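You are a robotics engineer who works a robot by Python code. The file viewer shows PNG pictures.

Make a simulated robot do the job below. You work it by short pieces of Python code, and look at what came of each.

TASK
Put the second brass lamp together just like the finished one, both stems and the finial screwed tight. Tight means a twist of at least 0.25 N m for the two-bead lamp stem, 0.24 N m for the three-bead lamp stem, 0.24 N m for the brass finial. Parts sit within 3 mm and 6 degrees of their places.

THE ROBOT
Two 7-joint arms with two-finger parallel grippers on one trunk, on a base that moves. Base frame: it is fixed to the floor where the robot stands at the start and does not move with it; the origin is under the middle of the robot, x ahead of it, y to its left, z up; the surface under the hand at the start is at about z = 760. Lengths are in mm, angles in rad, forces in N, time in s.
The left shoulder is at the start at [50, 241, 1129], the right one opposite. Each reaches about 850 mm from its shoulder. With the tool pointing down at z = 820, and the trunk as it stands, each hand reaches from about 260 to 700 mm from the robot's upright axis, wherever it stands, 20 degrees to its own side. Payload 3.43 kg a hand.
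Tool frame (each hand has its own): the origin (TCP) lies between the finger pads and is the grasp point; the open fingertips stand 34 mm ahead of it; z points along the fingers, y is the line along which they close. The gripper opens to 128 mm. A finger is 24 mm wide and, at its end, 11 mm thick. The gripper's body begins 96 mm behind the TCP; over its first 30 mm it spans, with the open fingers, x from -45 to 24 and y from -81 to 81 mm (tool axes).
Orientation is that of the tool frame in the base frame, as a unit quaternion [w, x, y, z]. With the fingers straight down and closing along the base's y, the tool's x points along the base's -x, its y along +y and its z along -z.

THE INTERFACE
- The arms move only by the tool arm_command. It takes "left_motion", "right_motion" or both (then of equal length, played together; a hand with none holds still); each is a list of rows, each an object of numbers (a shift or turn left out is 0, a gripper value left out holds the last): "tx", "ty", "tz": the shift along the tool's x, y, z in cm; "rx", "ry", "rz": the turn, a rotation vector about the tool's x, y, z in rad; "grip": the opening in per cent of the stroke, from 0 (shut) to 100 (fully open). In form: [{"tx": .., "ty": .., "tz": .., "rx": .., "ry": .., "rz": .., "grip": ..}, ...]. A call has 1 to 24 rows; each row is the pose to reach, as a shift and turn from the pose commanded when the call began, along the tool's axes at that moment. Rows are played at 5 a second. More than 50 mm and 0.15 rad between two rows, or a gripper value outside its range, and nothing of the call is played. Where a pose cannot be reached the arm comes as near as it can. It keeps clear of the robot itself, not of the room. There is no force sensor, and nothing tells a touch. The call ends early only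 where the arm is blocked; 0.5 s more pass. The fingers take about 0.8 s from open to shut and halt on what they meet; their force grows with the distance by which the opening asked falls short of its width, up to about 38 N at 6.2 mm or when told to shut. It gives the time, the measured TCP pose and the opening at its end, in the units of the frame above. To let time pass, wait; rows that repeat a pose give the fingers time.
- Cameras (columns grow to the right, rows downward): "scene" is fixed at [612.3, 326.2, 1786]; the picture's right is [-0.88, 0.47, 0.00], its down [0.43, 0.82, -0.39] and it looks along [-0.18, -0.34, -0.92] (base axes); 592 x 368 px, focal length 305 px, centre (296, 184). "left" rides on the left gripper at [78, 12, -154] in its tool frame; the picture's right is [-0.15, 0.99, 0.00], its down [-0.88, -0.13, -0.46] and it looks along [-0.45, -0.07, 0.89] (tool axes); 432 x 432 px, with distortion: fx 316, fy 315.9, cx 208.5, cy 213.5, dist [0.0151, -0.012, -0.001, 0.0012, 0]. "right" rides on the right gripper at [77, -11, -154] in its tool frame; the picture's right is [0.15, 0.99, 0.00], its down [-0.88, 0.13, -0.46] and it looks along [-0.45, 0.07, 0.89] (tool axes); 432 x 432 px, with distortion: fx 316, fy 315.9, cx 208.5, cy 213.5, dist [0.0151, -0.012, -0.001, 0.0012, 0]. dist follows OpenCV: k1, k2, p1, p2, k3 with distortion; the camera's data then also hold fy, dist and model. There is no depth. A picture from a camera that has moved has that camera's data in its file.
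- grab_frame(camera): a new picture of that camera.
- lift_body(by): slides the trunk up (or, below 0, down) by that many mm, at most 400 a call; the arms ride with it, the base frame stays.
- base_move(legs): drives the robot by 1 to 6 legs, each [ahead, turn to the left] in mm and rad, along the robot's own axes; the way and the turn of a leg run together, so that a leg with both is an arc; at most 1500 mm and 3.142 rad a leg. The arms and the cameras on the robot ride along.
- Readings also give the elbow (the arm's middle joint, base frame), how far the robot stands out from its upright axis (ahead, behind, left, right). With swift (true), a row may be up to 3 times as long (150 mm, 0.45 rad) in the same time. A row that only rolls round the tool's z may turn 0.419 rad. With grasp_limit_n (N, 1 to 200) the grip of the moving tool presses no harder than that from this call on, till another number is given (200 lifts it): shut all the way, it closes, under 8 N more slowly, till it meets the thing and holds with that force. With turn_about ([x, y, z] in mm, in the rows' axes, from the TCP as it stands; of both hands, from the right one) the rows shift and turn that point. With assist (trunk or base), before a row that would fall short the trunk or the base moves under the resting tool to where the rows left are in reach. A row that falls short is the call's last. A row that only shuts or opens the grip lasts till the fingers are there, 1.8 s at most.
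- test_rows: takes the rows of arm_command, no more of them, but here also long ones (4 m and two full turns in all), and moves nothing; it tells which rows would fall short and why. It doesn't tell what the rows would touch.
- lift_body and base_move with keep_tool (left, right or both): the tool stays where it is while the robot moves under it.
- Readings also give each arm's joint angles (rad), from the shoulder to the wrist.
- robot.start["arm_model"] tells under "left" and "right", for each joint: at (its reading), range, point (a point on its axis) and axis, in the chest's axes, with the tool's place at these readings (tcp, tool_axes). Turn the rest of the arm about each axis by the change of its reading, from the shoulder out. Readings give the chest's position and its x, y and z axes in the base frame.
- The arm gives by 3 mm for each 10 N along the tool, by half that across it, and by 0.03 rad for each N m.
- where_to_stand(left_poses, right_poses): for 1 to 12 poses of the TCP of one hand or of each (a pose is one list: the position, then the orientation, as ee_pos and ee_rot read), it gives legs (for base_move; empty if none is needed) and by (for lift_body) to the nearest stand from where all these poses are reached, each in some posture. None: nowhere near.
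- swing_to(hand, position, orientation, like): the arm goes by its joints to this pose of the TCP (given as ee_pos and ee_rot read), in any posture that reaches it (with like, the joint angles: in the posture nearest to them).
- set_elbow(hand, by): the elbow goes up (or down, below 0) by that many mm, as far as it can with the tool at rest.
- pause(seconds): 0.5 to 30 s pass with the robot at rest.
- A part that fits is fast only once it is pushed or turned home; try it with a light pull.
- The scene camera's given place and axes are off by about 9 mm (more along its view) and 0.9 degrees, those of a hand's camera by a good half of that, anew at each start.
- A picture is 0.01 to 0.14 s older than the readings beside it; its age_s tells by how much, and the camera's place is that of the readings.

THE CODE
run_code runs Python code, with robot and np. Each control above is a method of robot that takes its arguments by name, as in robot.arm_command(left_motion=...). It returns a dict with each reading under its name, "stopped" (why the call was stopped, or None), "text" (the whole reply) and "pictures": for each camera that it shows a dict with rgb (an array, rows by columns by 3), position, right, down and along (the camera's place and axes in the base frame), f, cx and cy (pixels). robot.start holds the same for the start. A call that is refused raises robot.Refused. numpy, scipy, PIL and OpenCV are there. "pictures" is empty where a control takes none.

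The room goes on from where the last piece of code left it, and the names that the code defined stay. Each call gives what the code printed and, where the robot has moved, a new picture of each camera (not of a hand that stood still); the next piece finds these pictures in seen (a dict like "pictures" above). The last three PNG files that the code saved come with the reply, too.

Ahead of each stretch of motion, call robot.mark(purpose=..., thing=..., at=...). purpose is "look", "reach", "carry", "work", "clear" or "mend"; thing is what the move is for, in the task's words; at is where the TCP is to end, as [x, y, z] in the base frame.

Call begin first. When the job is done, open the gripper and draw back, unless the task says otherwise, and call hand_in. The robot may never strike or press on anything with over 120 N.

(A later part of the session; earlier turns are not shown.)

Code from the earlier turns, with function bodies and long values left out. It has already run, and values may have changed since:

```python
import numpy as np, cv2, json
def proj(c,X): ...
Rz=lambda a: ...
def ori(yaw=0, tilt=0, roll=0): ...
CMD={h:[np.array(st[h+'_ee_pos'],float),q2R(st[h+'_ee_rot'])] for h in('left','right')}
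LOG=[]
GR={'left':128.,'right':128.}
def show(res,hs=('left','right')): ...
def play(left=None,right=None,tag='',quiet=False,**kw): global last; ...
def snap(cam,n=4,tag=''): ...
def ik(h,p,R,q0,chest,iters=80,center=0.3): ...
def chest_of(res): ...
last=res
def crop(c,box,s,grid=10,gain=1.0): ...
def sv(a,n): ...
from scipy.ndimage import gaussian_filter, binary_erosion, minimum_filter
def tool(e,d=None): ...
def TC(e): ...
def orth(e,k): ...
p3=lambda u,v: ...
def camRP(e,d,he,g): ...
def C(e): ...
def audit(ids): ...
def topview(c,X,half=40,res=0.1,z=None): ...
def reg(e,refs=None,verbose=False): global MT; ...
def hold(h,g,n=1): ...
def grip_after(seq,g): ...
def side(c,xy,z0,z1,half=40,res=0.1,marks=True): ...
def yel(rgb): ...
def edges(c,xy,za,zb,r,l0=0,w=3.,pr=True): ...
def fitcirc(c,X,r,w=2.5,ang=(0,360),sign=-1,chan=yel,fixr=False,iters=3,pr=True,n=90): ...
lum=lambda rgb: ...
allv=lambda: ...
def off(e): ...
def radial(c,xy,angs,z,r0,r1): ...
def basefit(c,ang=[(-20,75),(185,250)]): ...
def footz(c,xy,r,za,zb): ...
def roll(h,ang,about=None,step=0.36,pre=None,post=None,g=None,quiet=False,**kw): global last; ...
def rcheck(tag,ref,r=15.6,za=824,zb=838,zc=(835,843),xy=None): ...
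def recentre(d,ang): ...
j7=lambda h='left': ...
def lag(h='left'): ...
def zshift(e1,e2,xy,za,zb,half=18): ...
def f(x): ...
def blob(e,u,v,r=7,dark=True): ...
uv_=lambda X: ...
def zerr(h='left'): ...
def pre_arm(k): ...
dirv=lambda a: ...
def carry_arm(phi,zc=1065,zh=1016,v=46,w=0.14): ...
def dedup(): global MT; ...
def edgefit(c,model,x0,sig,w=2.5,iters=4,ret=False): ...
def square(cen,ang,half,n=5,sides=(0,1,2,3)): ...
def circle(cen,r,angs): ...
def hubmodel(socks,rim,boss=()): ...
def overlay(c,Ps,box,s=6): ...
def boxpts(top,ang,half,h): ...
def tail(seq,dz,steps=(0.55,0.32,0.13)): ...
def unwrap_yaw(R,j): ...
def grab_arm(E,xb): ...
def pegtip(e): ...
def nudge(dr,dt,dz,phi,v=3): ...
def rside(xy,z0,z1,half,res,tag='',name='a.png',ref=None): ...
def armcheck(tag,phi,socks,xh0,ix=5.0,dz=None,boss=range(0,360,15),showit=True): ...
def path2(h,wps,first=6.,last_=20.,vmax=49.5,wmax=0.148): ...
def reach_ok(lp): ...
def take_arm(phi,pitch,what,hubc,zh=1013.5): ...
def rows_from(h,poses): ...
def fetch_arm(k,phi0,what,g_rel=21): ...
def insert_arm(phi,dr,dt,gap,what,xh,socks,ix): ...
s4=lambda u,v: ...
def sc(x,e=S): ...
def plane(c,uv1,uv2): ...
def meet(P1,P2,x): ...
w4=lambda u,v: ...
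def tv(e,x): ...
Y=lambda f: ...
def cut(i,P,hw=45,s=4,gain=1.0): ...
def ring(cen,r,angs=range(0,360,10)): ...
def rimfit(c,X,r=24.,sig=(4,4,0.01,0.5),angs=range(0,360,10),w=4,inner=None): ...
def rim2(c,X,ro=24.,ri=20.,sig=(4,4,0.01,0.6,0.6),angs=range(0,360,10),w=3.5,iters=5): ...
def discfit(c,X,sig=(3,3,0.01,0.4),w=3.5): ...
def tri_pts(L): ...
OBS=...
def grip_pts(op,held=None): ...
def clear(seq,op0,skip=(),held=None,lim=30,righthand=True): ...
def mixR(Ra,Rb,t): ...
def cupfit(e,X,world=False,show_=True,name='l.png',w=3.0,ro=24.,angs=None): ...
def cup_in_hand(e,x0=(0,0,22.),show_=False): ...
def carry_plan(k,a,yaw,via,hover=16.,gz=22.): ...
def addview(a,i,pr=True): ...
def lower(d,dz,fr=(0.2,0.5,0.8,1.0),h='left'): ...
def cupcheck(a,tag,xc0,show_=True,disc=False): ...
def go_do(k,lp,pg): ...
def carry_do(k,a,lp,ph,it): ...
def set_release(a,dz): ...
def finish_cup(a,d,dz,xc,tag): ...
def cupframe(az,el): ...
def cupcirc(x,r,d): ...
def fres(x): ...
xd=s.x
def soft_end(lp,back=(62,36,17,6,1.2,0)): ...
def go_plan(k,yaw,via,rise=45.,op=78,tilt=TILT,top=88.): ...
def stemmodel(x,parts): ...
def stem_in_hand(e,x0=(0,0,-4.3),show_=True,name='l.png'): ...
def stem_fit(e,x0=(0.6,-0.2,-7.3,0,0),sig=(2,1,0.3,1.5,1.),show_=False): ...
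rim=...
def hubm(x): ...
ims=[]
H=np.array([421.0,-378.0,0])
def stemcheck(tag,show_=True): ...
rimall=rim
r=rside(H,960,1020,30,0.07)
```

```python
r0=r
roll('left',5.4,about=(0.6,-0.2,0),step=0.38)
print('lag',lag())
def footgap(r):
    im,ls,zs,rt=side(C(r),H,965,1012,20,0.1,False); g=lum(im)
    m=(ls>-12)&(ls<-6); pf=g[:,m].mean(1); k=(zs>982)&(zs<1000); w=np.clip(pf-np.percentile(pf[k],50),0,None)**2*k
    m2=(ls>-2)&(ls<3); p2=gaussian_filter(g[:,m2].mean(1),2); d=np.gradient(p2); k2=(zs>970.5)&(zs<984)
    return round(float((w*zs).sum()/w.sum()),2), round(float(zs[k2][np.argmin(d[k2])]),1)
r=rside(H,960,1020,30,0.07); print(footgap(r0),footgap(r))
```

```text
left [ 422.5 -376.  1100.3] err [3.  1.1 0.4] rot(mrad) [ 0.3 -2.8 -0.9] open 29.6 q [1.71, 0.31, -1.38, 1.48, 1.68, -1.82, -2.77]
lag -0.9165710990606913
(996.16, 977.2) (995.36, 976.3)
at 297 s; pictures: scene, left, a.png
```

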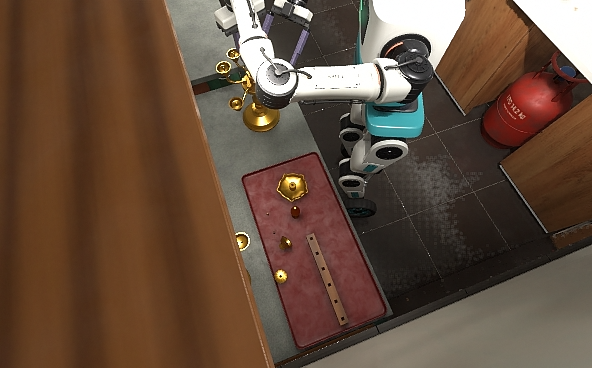

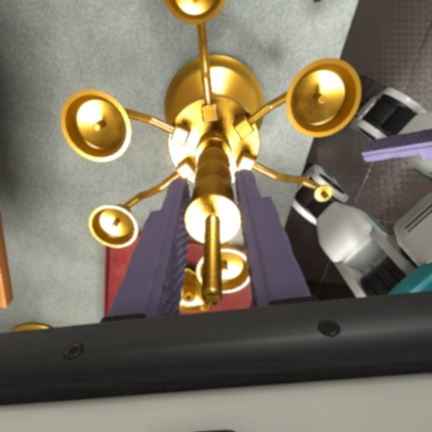

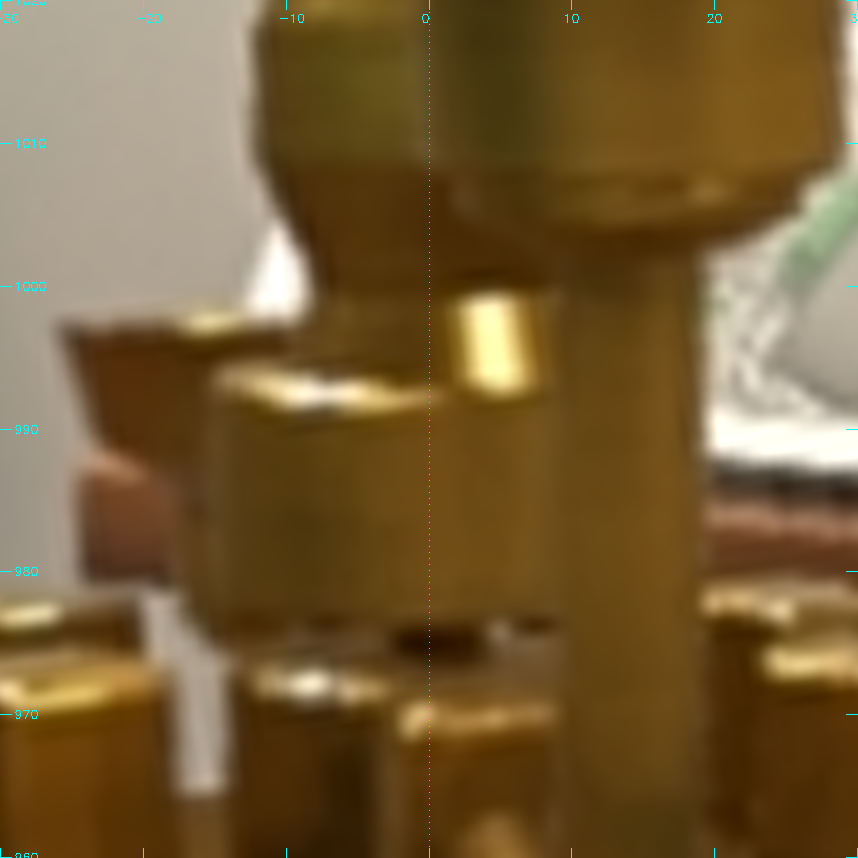

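```python
play(left=hold('left',43))
e=snap('left',5,'stem3 free'); c=reg(e); pT,RT=tool(e); xs3,foot,P=stem_fit(e,(0.6,0,-7.,0,0),sig=(2,2,0.5,1.5,1.5))
print('flange world',pT+RT@xs3[:3],'foot',pT+RT@foot,'cmd',CMD['left'][0])
sv(overlay(c,[(pT+P@RT.T,(0,255,255))],(150,100,280,260),5),'l.png')
```

```text
left [ 419.8 -378.3 1098.1] err [ 0.3 -1.2 -1.8] rot(mrad) [-1.3 -1.5 -5.3] open 43.4 q [1.7, 0.3, -1.38, 1.49, 1.68, -1.81, -2.77]
reg 175 [(5, 0, 30), (51, 0, 30), (53, 0, 30), (148, 0, 30)]
175 left vs ee [-2.3 -1.   0.9] [ 6.4 -3.5 -0.9] vs cam [-0.1 -1.9  0.8] [ 5.6 -4.9 -1.7] vs cmd [-1.9 -2.1 -0.9] [ 5.1 -5.1 -6.2]
 stem in hand [0.54, 0.03, -7.07, -0.49, -0.67] 0.3 28 40 foot [-0.56, -1.47, 122.13]
flange world [ 417.5 -379.8 1106.1] foot [ 419.5 -377.8  976.9] cmd [ 419.5 -377.1 1099.9]
at 298 s; pictures: scene, left, l.png
```

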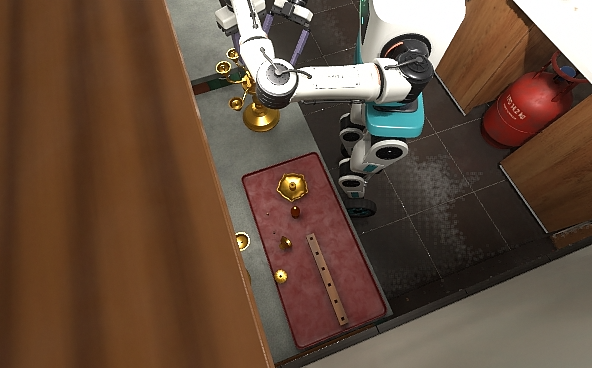

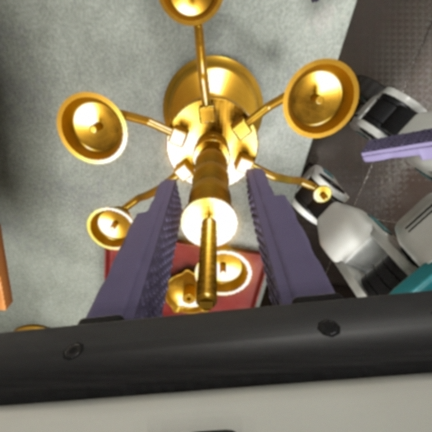

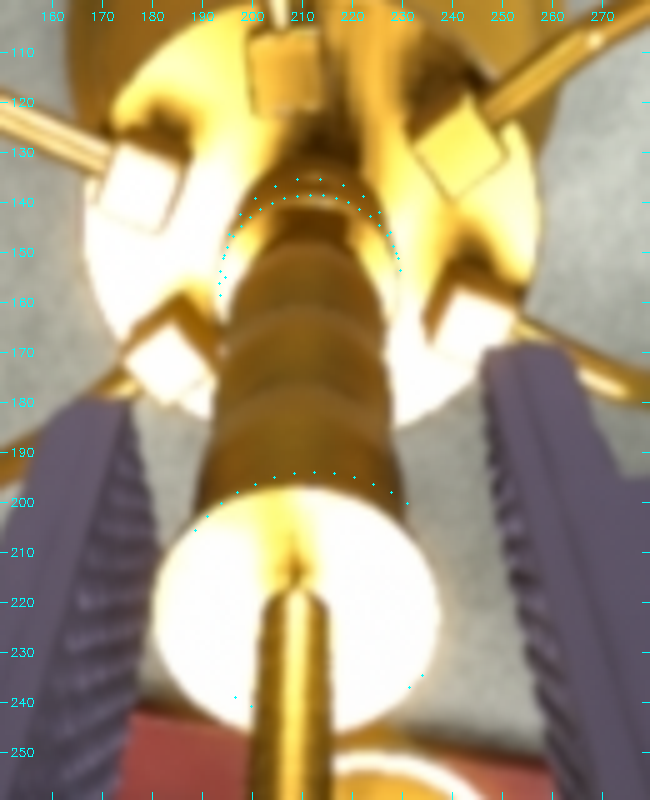

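```python
def flange(e,z0,guess=None,show_=True):
    ct=TC(e); angs=[a for a in range(0,360,8) if not 155<a<205]
    best=None
    for gx,gy in ([guess] if guess else [(i,j) for i in(-2.5,0,2.5) for j in(-2.5,0,2.5)]):
        x,mad,n1,n2=edgefit(ct,lambda x:ring([x[0],x[1],z0],x[2],angs),[gx,gy,14.95],[3,3,0.1],w=3,iters=4)
        sc_=n1/(mad+0.15)
        if best is None or sc_>best[0]: best=(sc_,x,mad,n1,n2)
    _,x,mad,n1,n2=best; print(' flange in tool',np.round(x,2),round(mad,2),n1,n2)
    if show_: sv(overlay(ct,[(ring([x[0],x[1],z0],x[2],angs)[0],(0,255,255))],(160,170,260,270),5),'l.png')
    return np.array([x[0],x[1],0])
d=flange(e,-8.7); print(RT@d, pT+RT@d)
```

```text
flange in tool [-0.4 -2.1 15.2] 0.1 39 39
[2.  0.8 0. ] [ 419.5 -378.5 1099. ]
at 298 s; pictures: l.png
```

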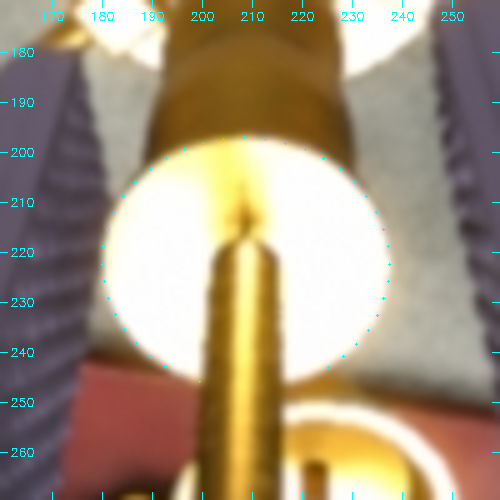

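```python
def stroke(ang,dz=1.1,g=22.,step=0.38,close=True,about=None,post=None,**kw):
    """grip, lean on the thread by dz, turn clockwise"""
    global last
    h='left'; N=int(np.ceil(abs(ang)/step+0.8)); k=np.arange(N); wt=np.minimum(1,np.minimum((k+1)/1.7,(N-k)/1.7)); u=np.cumsum(wt)/wt.sum()*ang
    rows=[dict(grip=float(g/128*100))] if close else []
    rows+=[dict(rz=float(a),tz=dz/10) for a in u]
    if rows[int(close)]['rz']>0.145 and dz: rows.insert(int(close),dict(rz=0.06,tz=dz/10))
    if post is not None: rows.append(dict(rz=float(ang),tz=dz/10,grip=float(post/128*100)))
    if about is not None: kw['turn_about']=[float(x) for x in about]
    res=robot.arm_command(left_motion=rows,**kw); last=res; GR[h]=g if post is None else post
    p,R=CMD[h]; R2=R@Rz(ang); a=np.zeros(3) if about is None else np.array(about,float); CMD[h]=[p+R@a-R2@a+R@[0,0,dz],R2]
    show(res,[h]); print(' lag %.1f'%lag())
    if res['stopped']: print(res['text'])
    return res
roll('left',-5.6,about=recentre(0.6*d,-5.6),step=0.41)
e=snap('left',4,'stem3 back'); d=flange(e,-8.0)
r1=r; r=rside(H,960,1020,30,0.07); print(footgap(r1),footgap(r))
```

```text
left [ 420.8 -378.  1099.8] err [ 0.1 -1.3 -0.1] rot(mrad) [1.7 1.  2.3] open 43.4 q [1.98, 0.31, -1.75, 1.48, 1.96, -1.56, 2.76]
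 flange in tool [-0.5 -0.8 15.2] 0.12 39 39
(995.36, 976.3) (995.76, 976.1)
at 301 s; pictures: scene, left, l.png, a.png
```

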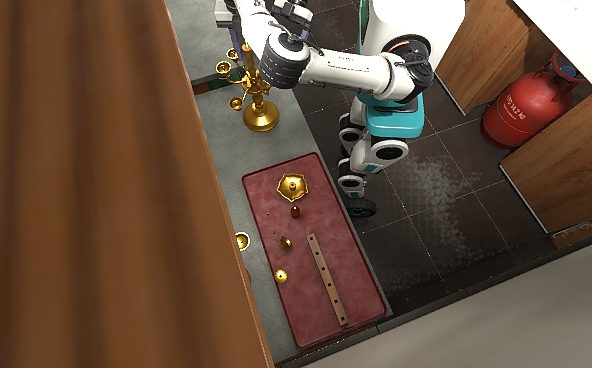

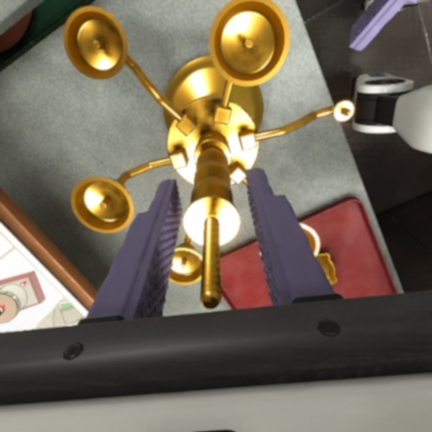

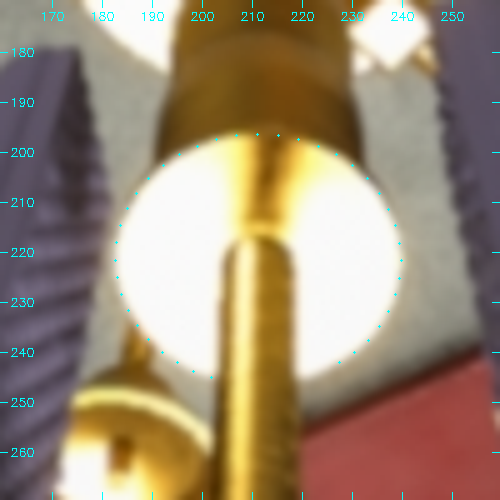

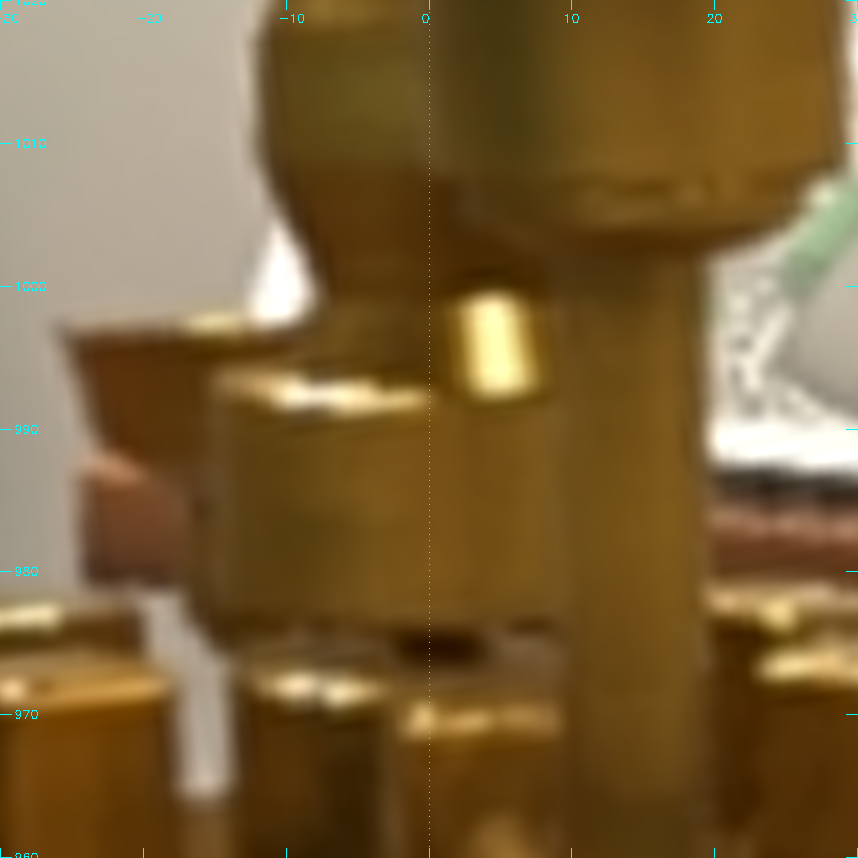

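```python
def neckz(r):
    im,ls,zs,rt=side(C(r),H,980,1008,12,0.1,False); g=lum(im); m=(ls>3.3)&(ls<6); pf=gaussian_filter(g[:,m].mean(1),2); d=np.gradient(pf)
    return round(float(zs[np.argmax(d)]),1),round(float(zs[np.argmin(d)]),1)
print('neck',neckz(r0),neckz(r))
for k in range(2):
    stroke(5.55,about=(-0.3,-0.2,0))
    r=rside(H,960,1020,30,0.07); print('neck',neckz(r),footgap(r))
    if abs(lag())>9: break
    roll('left',-5.55,about=(-0.3,-0.2,0),step=0.41,pre=43)
    e=snap('left',3,'stem3 back'); d=flange(e,-8.0,guess=(-0.5,-0.5))
    if np.linalg.norm(d)>2: break
```

```text
neck (1000.4, 993.8) (999.2, 992.6)
left [ 420.3 -378.  1098.6] err [-0.5 -1.2 -0.2] rot(mrad) [-1.6  1.2 -6.9] open 29.1 q [1.72, 0.31, -1.39, 1.48, 1.7, -1.8, -2.73]
 lag -6.9
neck (997.8, 991.4) (994.75, 975.0)
left [ 420.3 -377.7 1098.4] err [-0.4 -1.  -0.4] rot(mrad) [ 5.2  3.1 -2.1] open 43.2 q [1.97, 0.31, -1.75, 1.48, 1.96, -1.56, 2.76]
 flange in tool [-0.3 -0.5 15.2] 0.09 37 39
left [ 421.  -377.5 1096.6] err [ 0.2 -0.7 -1.1] rot(mrad) [-1.9  4.   3.1] open 29.2 q [1.72, 0.31, -1.39, 1.48, 1.7, -1.81, -2.72]
 lag 3.1
neck (996.6, 990.3) (994.68, 975.7)
left [ 420.8 -378.9 1096.6] err [ 0.1 -2.2 -1.1] rot(mrad) [0.  0.  2.3] open 43.4 q [1.96, 0.31, -1.72, 1.48, 1.94, -1.58, 2.77]
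 flange in tool [-0.9 -0.2 15.2] 0.1 38 39
at 318 s; pictures: scene, a.png, l.png
```

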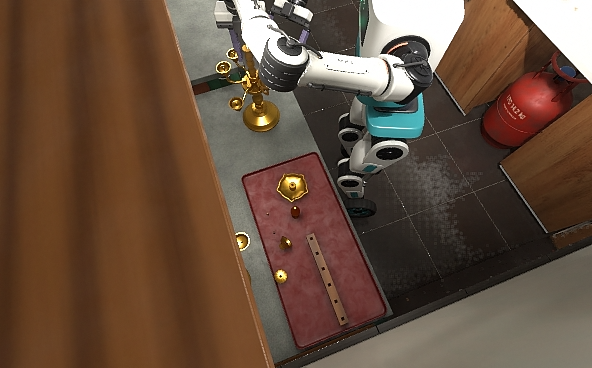

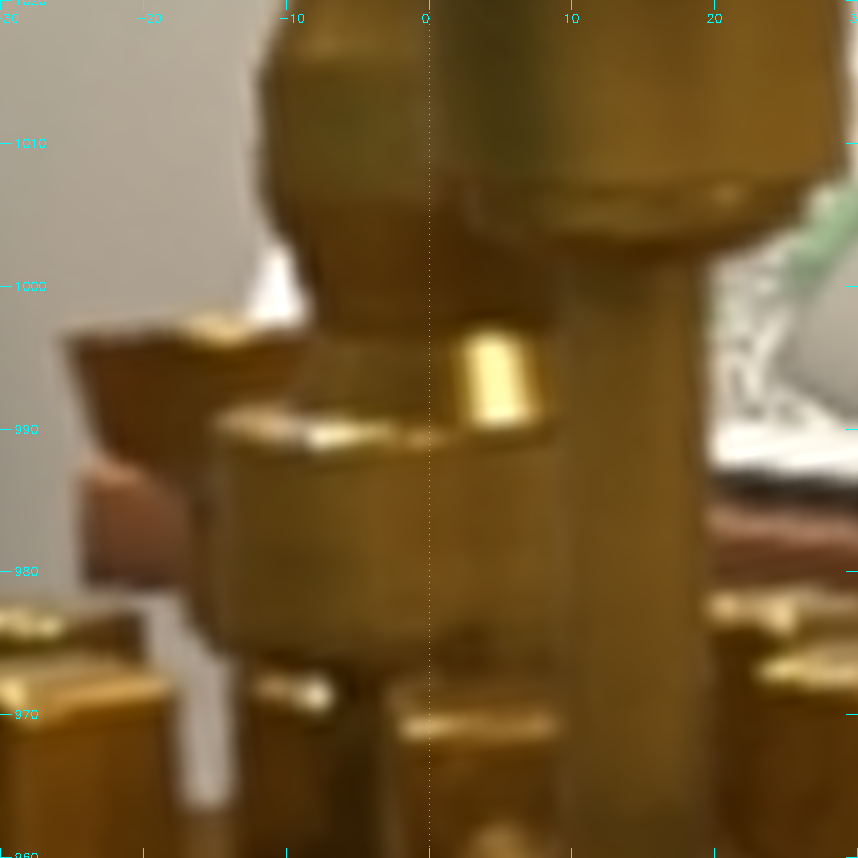

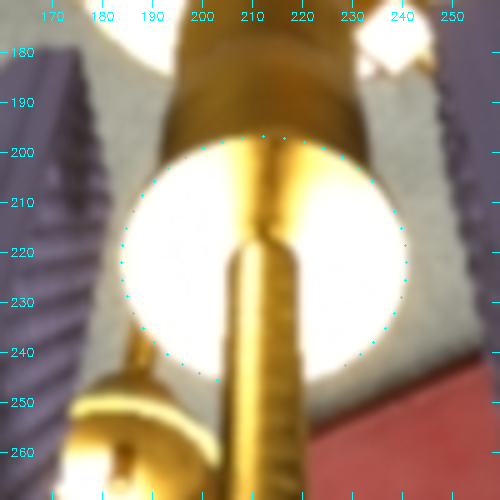

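```python
def rodl(r):
    im,ls,zs,rt=side(C(r),H,986,996,30,0.1,False); p=gaussian_filter(lum(im).mean(0),2); d=np.gradient(p); m=(ls>10)&(ls<29); return round(float(ls[m][np.argmax(d[m])]),1)
print('rod',rodl(r0),rodl(r))
stroke(5.55,about=(-0.3,-0.2,0),grasp_limit_n=20)
r=rside(H,960,1020,30,0.07); print('neck',neckz(r),'rod',rodl(r))
if abs(lag())<9:
    roll('left',-5.55,about=(-0.3,-0.2,0),step=0.41,pre=43)
    e=snap('left',3,'stem3 back'); d=flange(e,-8.0,guess=(-0.5,-0.5))
    r=rside(H,960,1000,25,0.05); print('neck',neckz(r),'rod',rodl(r))
```

```text
rod 19.5 19.7
left [ 421.2 -378.5 1096.5] err [ 0.4 -1.7 -0.1] rot(mrad) [ 0.   0.  -2.5] open 29.2 q [1.7, 0.31, -1.37, 1.48, 1.68, -1.82, -2.72]
 lag -2.5
neck (995.8, 989.4) rod 18.7
left [ 420.3 -378.2 1096.5] err [-0.4 -1.5 -0.1] rot(mrad) [6.2 1.3 2.3] open 42.6 q [1.96, 0.31, -1.72, 1.48, 1.94, -1.58, 2.77]
 flange in tool [-0.4 -0.8 15.2] 0.11 39 39
neck (995.8, 989.3) rod 19.3
at 327 s; pictures: scene, l.png, a.png
```

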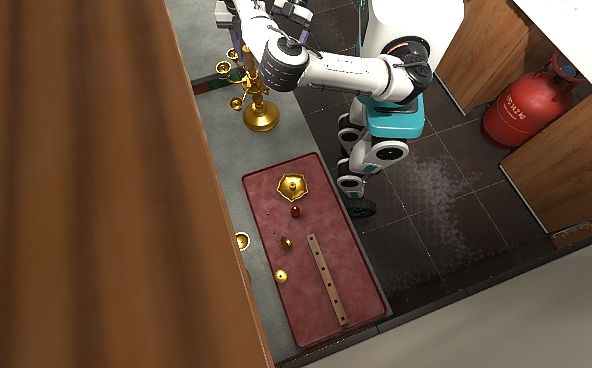

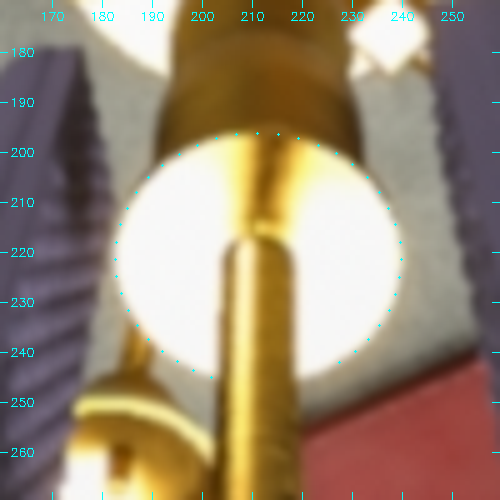

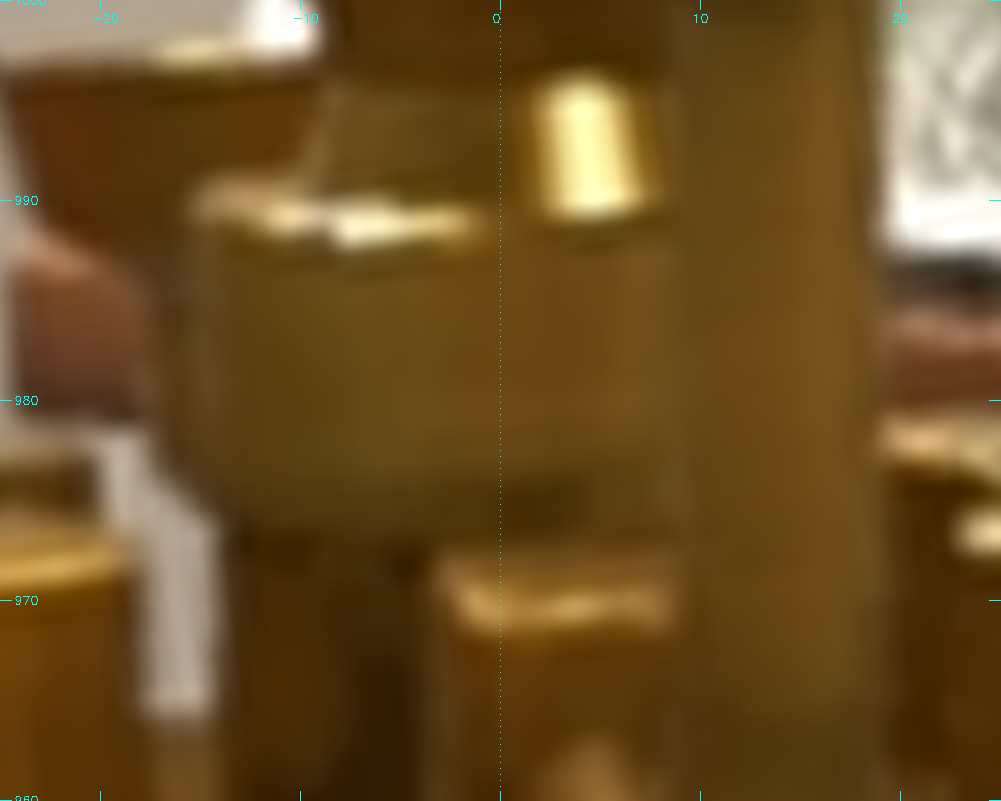

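```python
rod0=19.3
stroke(3.0,dz=1.6,about=(-0.3,-0.2,0),grasp_limit_n=20)
r=rside(H,960,1000,25,0.05); print('neck',neckz(r),'rod',rodl(r))
tot=3.0
while tot<5.3 and lag()<8 and abs(rodl(r)-rod0)<2.0:
    roll('left',0.4,about=(-0.3,-0.2,0),step=0.3,quiet=True); tot+=0.4
    r=rside(H,960,1000,25,0.05); print(round(tot,1),'lag %.1f'%lag(),'zerr %.1f'%zerr(),'neck',neckz(r),'rod',rodl(r))
```

```text
left [ 420.1 -378.6 1094.9] err [-1.2 -2.3 -0.1] rot(mrad) [-2.8  0.5  1.1] open 29.5 q [1.79, 0.32, -1.49, 1.48, 1.77, -1.73, -0.18]
 lag 1.1
neck (994.9, 988.4) rod 19.0
3.4 lag 4.7 zerr -0.1 neck (995.2, 988.6) rod 18.9
3.8 lag 2.9 zerr 0.1 neck (995.2, 988.5) rod 18.7
4.2 lag 3.7 zerr 1.5 neck (995.0, 988.4) rod 18.5
4.6 lag 7.4 zerr -0.1 neck (995.8, 989.3) rod 17.4
5.0 lag 10.6 zerr -0.7 neck (994.9, 988.4) rod 17.9
at 335 s; pictures: scene, left, a.png
```

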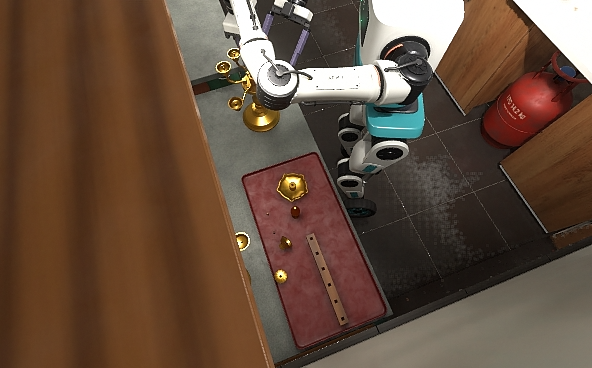

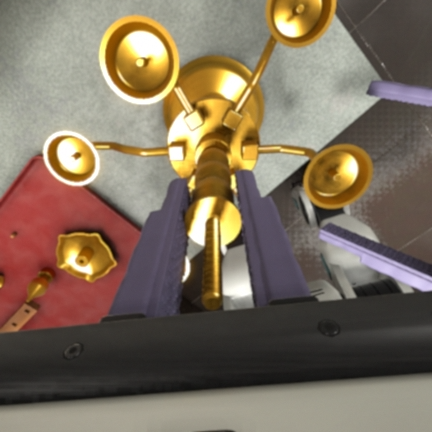

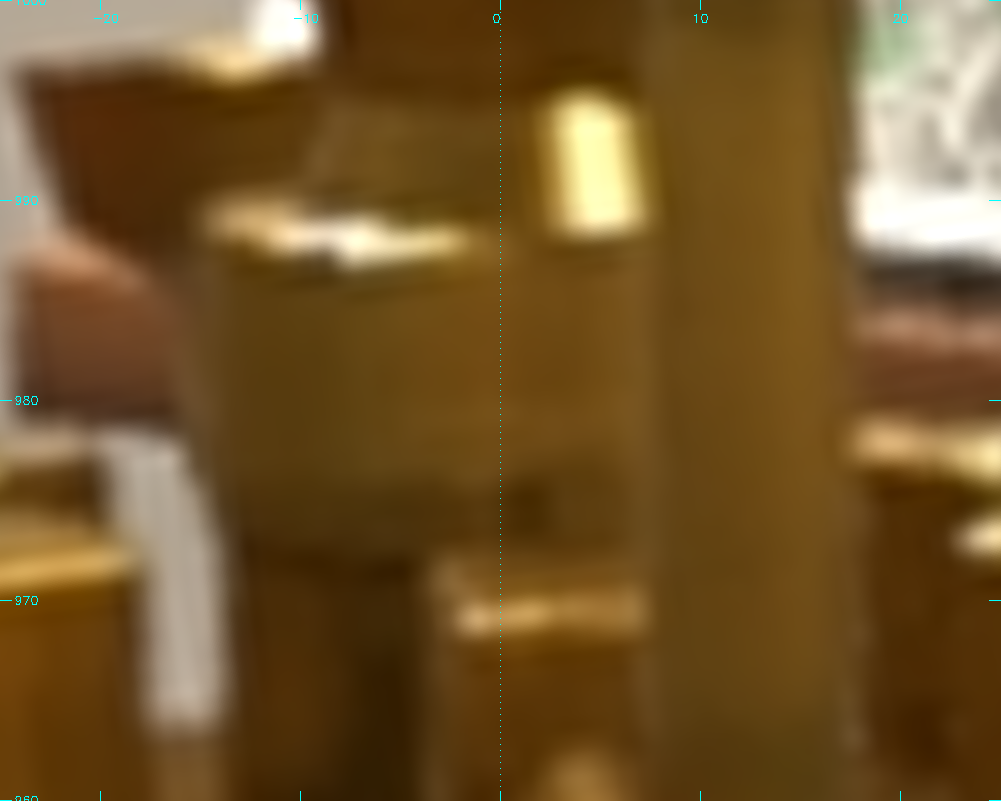

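```python
eA=snap('left',4,'stem3 snug')
stroke(0.25,dz=1.5,step=0.12,about=(-0.3,-0.2,0),grasp_limit_n=34)
r=rside(H,960,1000,25,0.05); print('lag %.1f'%lag(),'zerr %.1f'%zerr(),'neck',neckz(r),'rod',rodl(r))
eB=snap('left',4,'stem3 tight')
sv(np.hstack([crop(eA,(180,190,245,315),6),crop(eB,(180,190,245,315),6)]),'l.png')
```

```text
left [ 421.3 -376.8 1094.2] err [0.3 0.1 0.7] rot(mrad) [ 1.   1.7 20.8] open 29.3 q [1.71, 0.31, -1.4, 1.49, 1.69, -1.8, -2.4]
 lag 20.8
lag 20.8 zerr 0.7 neck (995.6, 988.9) rod 17.0
at 336 s; pictures: scene, left, a.png, l.png
```

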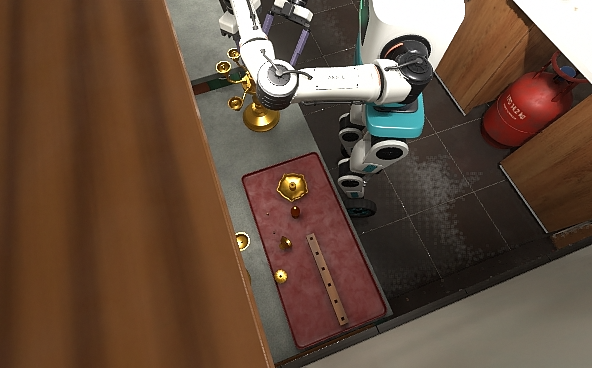

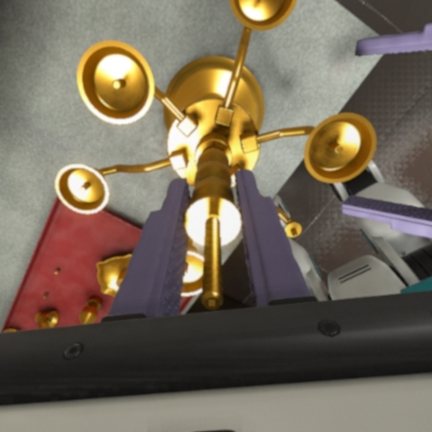

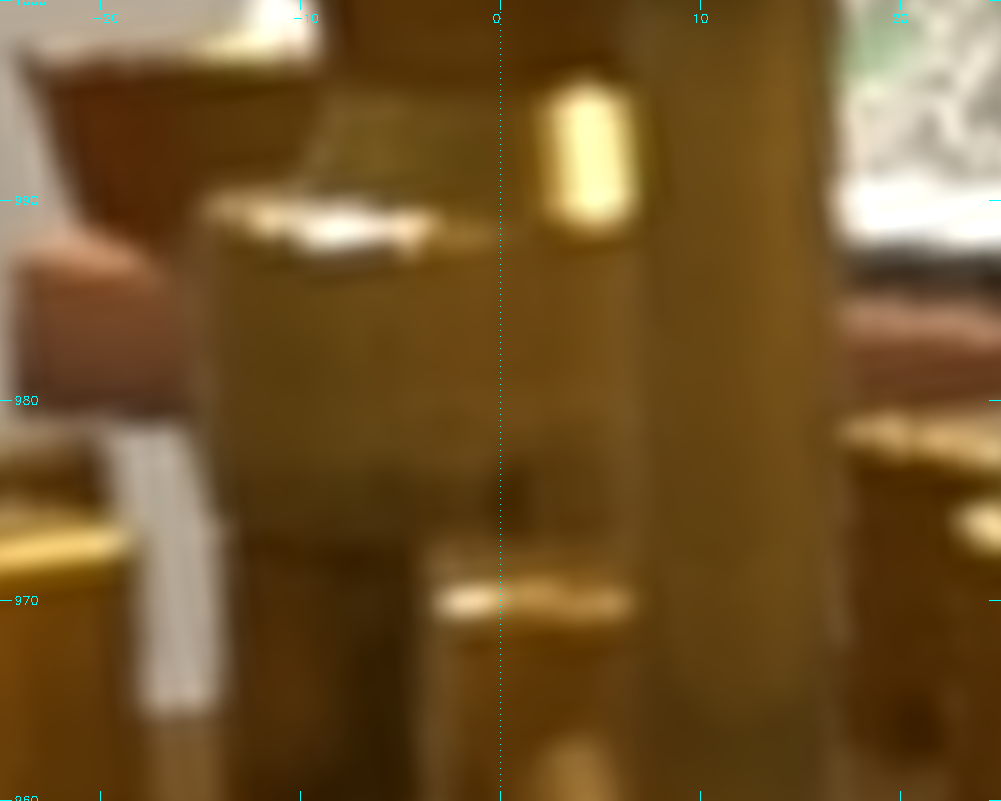

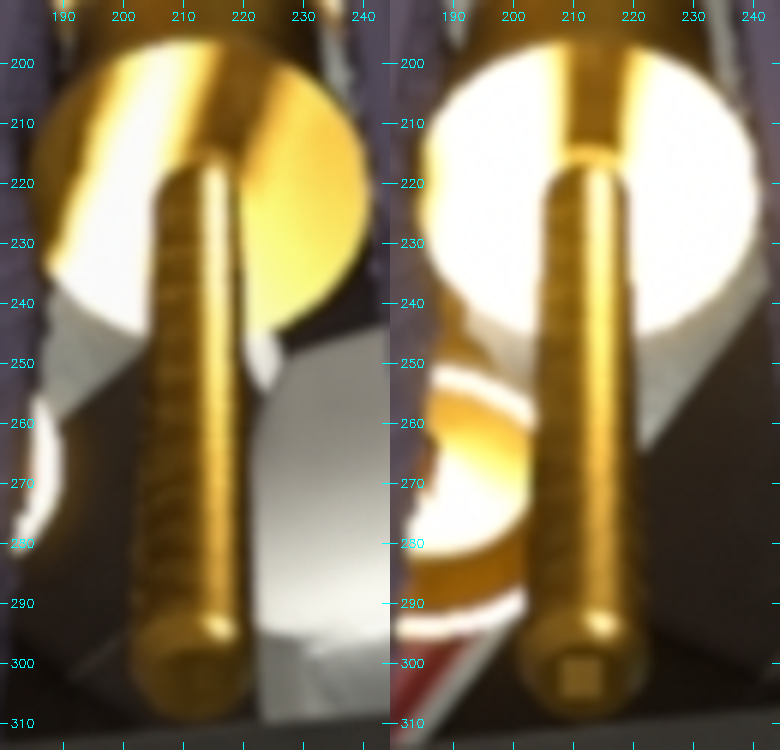

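```python
th2=np.radians(np.arange(0,360,8.))
def cupring(x,r_,d_,t=th2):
    n,a,b=cupframe(x[3],x[4]); U=np.cos(t)[:,None]*a+np.sin(t)[:,None]*b; T=-np.sin(t)[:,None]*a+np.cos(t)[:,None]*b
    return x[:3]-d_*n+r_*U,T
def lyingfit(c,x0,w=2.5):
    def m(y):
        x=np.array([y[0],y[1],785.6,y[2],25.3]); p1,t1=cupring(x,24,0); p2,t2=cupring(x,20.6,0); return np.r_[p1,p2],np.r_[t1,t2]
    y,mad,n1,n2=edgefit(c,m,[x0[0],x0[1],x0[3]],[3,3,8],w=w,iters=6); x=np.array([y[0],y[1],785.6,y[2],25.3]); print(' lying cup',np.round(x,1),round(mad,2),n1,n2); return x
ims=[]
for i in (165,166):
    cc=C(LOG[i]); x=lyingfit(cc,xd,w=2); u,v=np.round(proj(cc,x[None,:3])[0]).astype(int)
    ims.append(overlay(cc,[(cupring(x,24,0)[0],(0,255,255)),(cupring(x,10.6,28.5)[0],(0,255,0))],(u-40,v-35,u+40,v+45),6))
sv(np.hstack(ims),'a.png'); xd=x
```

```text
lying cup [ 560.6  126.6  785.6 -166.5   25.3] 0.17 70 90
 lying cup [ 560.   127.1  785.6 -165.4   25.3] 0.25 78 90
at 336 s; pictures: a.png
```

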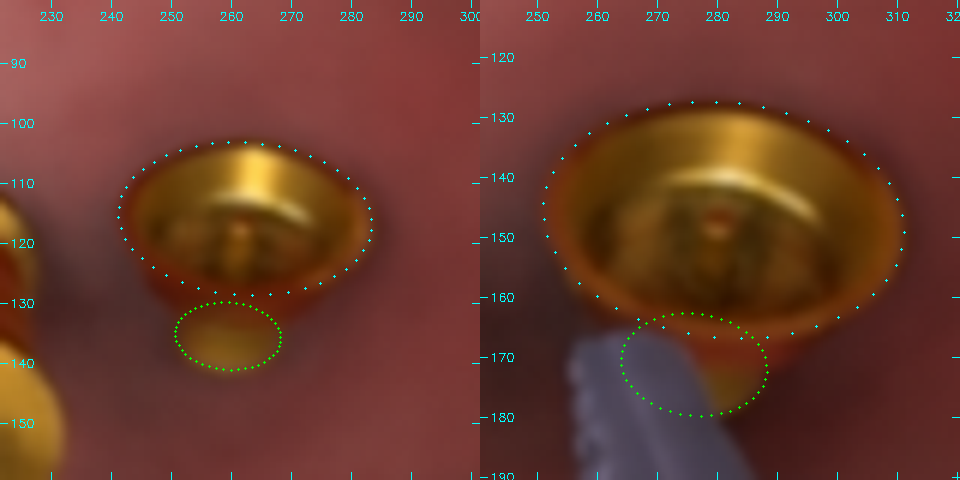

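```python
H=np.array([421.2,-377.8,0])
OBS['stem3']=(H[0],H[1],15.5,973,1103); OBS['stud3']=(H[0],H[1],4.5,1103,1165); OBS['peg3']=(585,76,4,764,776)
c=reg(eB); x,mad,n1,n2,Pd=discfit(c,np.array([309,-329,960.5]),w=5); print(np.round(x,1),mad,n1)
c=C(LOG[172]); x,mad,n1,n2,Pd=discfit(c,np.array([309,-329,960.5]),w=5); print(np.round(x,1),mad,n1)
CD=np.array([560.3,127.0,785.6]); Rg=ori(-166,-40); pg=CD-24*Rg[:,2]; print(pg)
p0,R0_=CMD['left']; hd=-R0_[:,0]; print('heading',np.degrees(np.arctan2(hd[1],hd[0])))
clear([(pg,Rg,66),(pg+[0,0,30],Rg,66)],66,skip=('cupd',),lim=40)
save=[CMD['left'][0].copy(),CMD['left'][1].copy()],GR['left']; GR['left']=44
phv=pg+[0,0,45]
wps=[(p0+hd*32+[0,0,14],R0_,44),(p0+np.array([-25,110,25.]),mixR(R0_,Rg,0.1),55),(np.array([465,-60,1040.]),mixR(R0_,Rg,0.55),66),(np.array([530,100,920.]),mixR(R0_,Rg,0.97),66),(phv+[0,0,20],Rg,66),(phv,Rg,66)]
lp=path2('left',wps); GR['left']=save[1]
clear(lp,44,skip=(),lim=35); print(reach_ok(lp+[(pg,Rg,66)]),len(lp))
for x in lp: print(np.round(x[0]),end='')
q,e1,e2,mg,pts=ik('left',pg,Rg,[1.3,1.9,-1.8,2.0,1.5,-0.9,-2.4],chest_of(last)); print(np.round(q,2),e1,mg,np.round(pts[3]))
```

```text
reg 193 [(5, 0, 30), (80, 0, 30), (82, 0, 30), (175, 0, 30)]
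193 left vs ee [-0.5 -0.7  0.7] [-4.  -0.9  1.2] vs cam [ 0.6 -0.2  0.9] [ 2.3 -0.4  1.3] vs cmd [-0.2 -0.7  1.4] [-3.   0.9 21.9]
[ 308.8 -331.9  960.5    8.9] 0.19110206498863236 24
[ 308.3 -333.8  960.5    9. ] 0.09927984204519866 24
[545.3 123.3 804. ]
heading 120.65631345893425
  rows 2 gaps {'finial': (6, 0), 'peg3': (9, 0)}
  rows 17 gaps {'cupd': (9, 16), 'stem3': (6, 1), 'stud3': (17, 1)}
left hand would fall short: row 9, 10, 11, 12, 13 (row 9: joint 4 at its end (1 is at the shoulder); short by 12.0 mm and 0.035 rad; another posture of the arm reaches the last pose; with assist the robot looks for a place from which the rows are in reach)
False 17
[ 418. -373. 1096.][ 408. -358. 1104.][ 399. -312. 1115.][ 396. -264. 1118.][ 403. -216. 1112.][ 417. -172. 1097.][ 434. -131. 1078.][ 452.  -91. 1057.][ 469.  -50. 1035.][ 483.  -10. 1012.][498.  29. 987.][513.  65. 959.][528.  97. 925.][543. 120. 885.][545. 123. 862.][545. 123. 852.][545. 123. 849.][ 0.3  1.6 -1.3  2.1  0.1 -0.9 -1. ] 2.6812987050722663e-13 0.42090264607054495 [ 329.  265. 1216.]
at 336 s; pictures: scene
```

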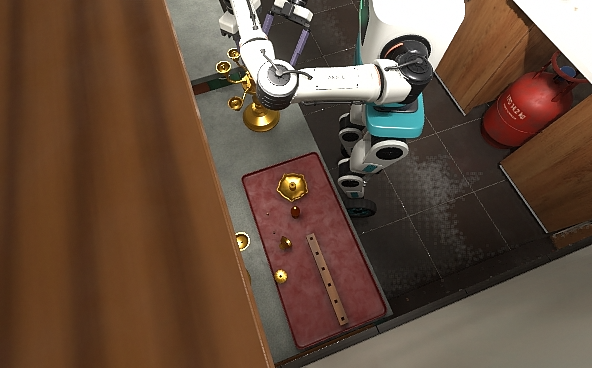

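```python
OBS['finial']=(490.5,52.3,15.5,764,816); OBS['finial2']=(490.5,52.3,9,816,828); OBS['finial3']=(490.5,52.3,4,828,842)
GR['left']=44; phv=pg+[0,0,52]
wps=[(p0+hd*32+[0,0,14],R0_,44),(p0+np.array([5,120,22.]),mixR(R0_,Rg,0.12),55),(np.array([525,-70,1020.]),mixR(R0_,Rg,0.55),66),(np.array([548,95,915.]),mixR(R0_,Rg,0.97),66),(phv+[0,0,18],Rg,66),(phv,Rg,66)]
lp=path2('left',wps); GR['left']=save[1]
clear(lp,44,skip=(),lim=35); print(reach_ok(lp+[(pg,Rg,66)]),len(lp))
clear([(pg,Rg,66),(pg+[0,0,30],Rg,66)],66,skip=('cupd',),lim=40)
for x in lp: print(np.round(x[0]),end='')
```

```text
rows 17 gaps {'cupd': (15, 16), 'pin102': (34, 2), 'stem3': (5, 1), 'stud3': (16, 1)}
True 17
  rows 2 gaps {'finial': (23, 0), 'peg3': (9, 0), 'finial2': (20, 0), 'finial3': (15, 0)}
[ 417. -373. 1096.][ 407. -359. 1104.][ 410. -313. 1112.][ 423. -267. 1115.][ 440. -223. 1111.][ 463. -184. 1095.][ 487. -148. 1073.][ 508. -113. 1048.][ 524.  -75. 1023.][ 532.  -35. 1001.][540.   7. 978.][545.  48. 954.][548.  84. 925.][546. 117. 891.][545. 123. 869.][545. 123. 859.][545. 123. 856.]
at 336 s; pictures: scene
```

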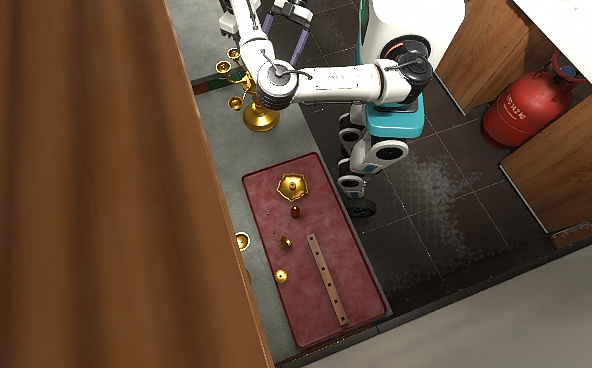

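```python
robot.mark(purpose='clear',thing='three-bead lamp stem',at=(p0+hd*32+[0,0,14]).tolist())
play(left=hold('left',62),grasp_limit_n=200); print('lag after release %.1f'%lag())
lp=[(a,b,max(g,62)) for a,b,g in lp]
robot.mark(purpose='mend',thing='tipped lamp cup',at=pg.tolist())
play(left=lp)
e=snap('left',5,'cup d hover'); c=reg(e); pT,RT=tool(e); x=lyingfit(c,xd,w=3)
print('move',x[:3]-24*RT[:,2]-pT)
sv(overlay(c,[(cupring(x,24,0)[0],(0,255,255)),(cupring(x,10.6,28.5)[0],(0,255,0))],(120,110,310,300),5),'l.png')
```

```text
left [ 421.3 -378.1 1091.8] err [ 0.3 -1.2 -1.7] rot(mrad) [ 0.   0.  -4.3] open 62.6 q [1.71, 0.31, -1.4, 1.49, 1.69, -1.8, -2.42]
lag after release -4.3
left [544.8 122.5 854.9] err [-0.5 -0.8 -1.1] rot(mrad) [-2.   2.8  0.5] open 65.3 q [1.29, 1.81, -2.03, 2.24, 0.27, -0.99, -1.3]
reg 194 [(165, 0, 22), (165, 1, 20), (166, 0, 5), (166, 1, 12), (9, 0, 25), (21, 0, 22)]
194 left vs ee [ 0.1 -0.   1.1] [-4.7 -2.3  2.1] vs cam [ 0.  -1.2  0.4] [-4.2  3.   1.7] vs cmd [-0.4 -0.8 -0. ] [-6.7  0.4  2.6]
 lying cup [ 559.8  126.8  785.6 -165.7   25.3] 0.35 75 90
move [ -0.1   0.6 -52. ]
at 341 s; pictures: scene, left, l.png
```

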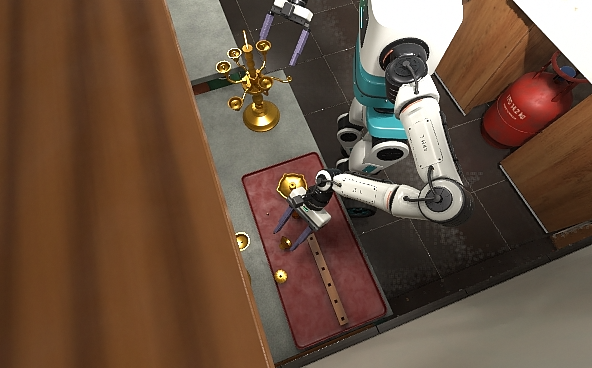

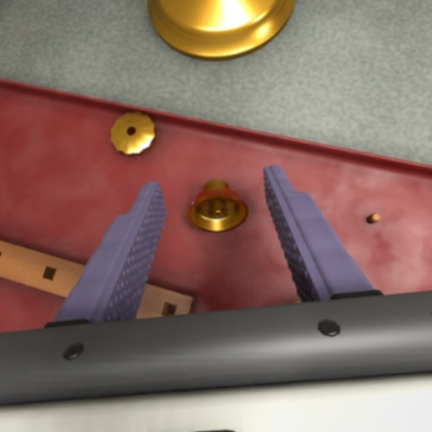

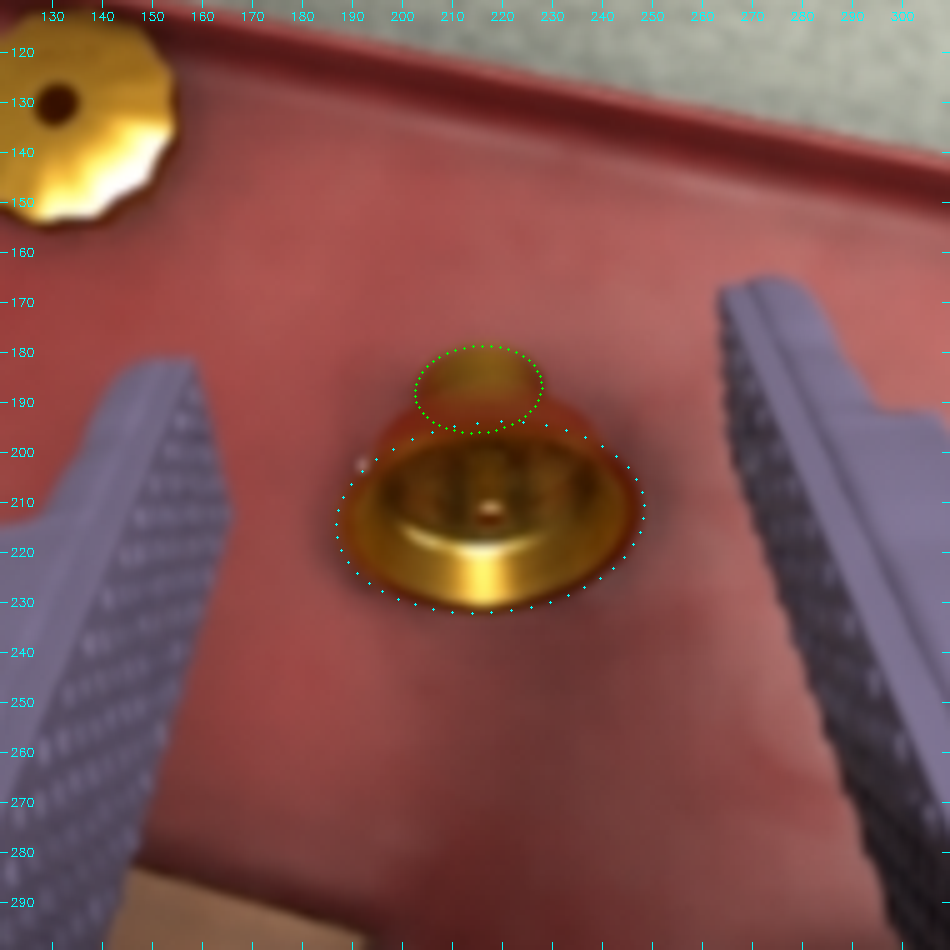

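```python
lower((0.0,0.5),51.5,fr=(0.13,0.42,0.72,0.91,0.985,1.0))
e=snap('left',5,'cup d pre2'); c=reg(e); pT,RT=tool(e); x=lyingfit(c,xd,w=2.5); it=(x[:3]-pT)@RT; print('in tool',it)
sv(overlay(c,[(cupring(x,24,0)[0],(0,255,255)),(cupring(x,10.6,28.5)[0],(0,255,0))],(140,130,290,260),6),'l.png')
```

```text
left [545.4 123.4 803.4] err [ 0.1 -0.4 -1.1] rot(mrad) [-1.4 -1.7  0.5] open 65.3 q [1.22, 1.67, -2.14, 2.11, 0.11, -0.95, -1.07]
reg 195 [(194, 0, 23), (194, 1, 13), (165, 0, 9), (165, 1, 8), (166, 1, 11), (9, 0, 10)]
195 left vs ee [-0.5  0.7  1. ] [-1.2  0.1  0.6] vs cam [-0.5 -0.3  1.6] [-1.3  1.1  0.5] vs cmd [-0.4  0.3 -0. ] [-2.6 -1.5  1.2]
 lying cup [ 559.6  127.5  785.6 -166.1   25.3] 0.33 82 90
in tool [-0.6  0.2 24.1]
at 342 s; pictures: scene, left, l.png
```

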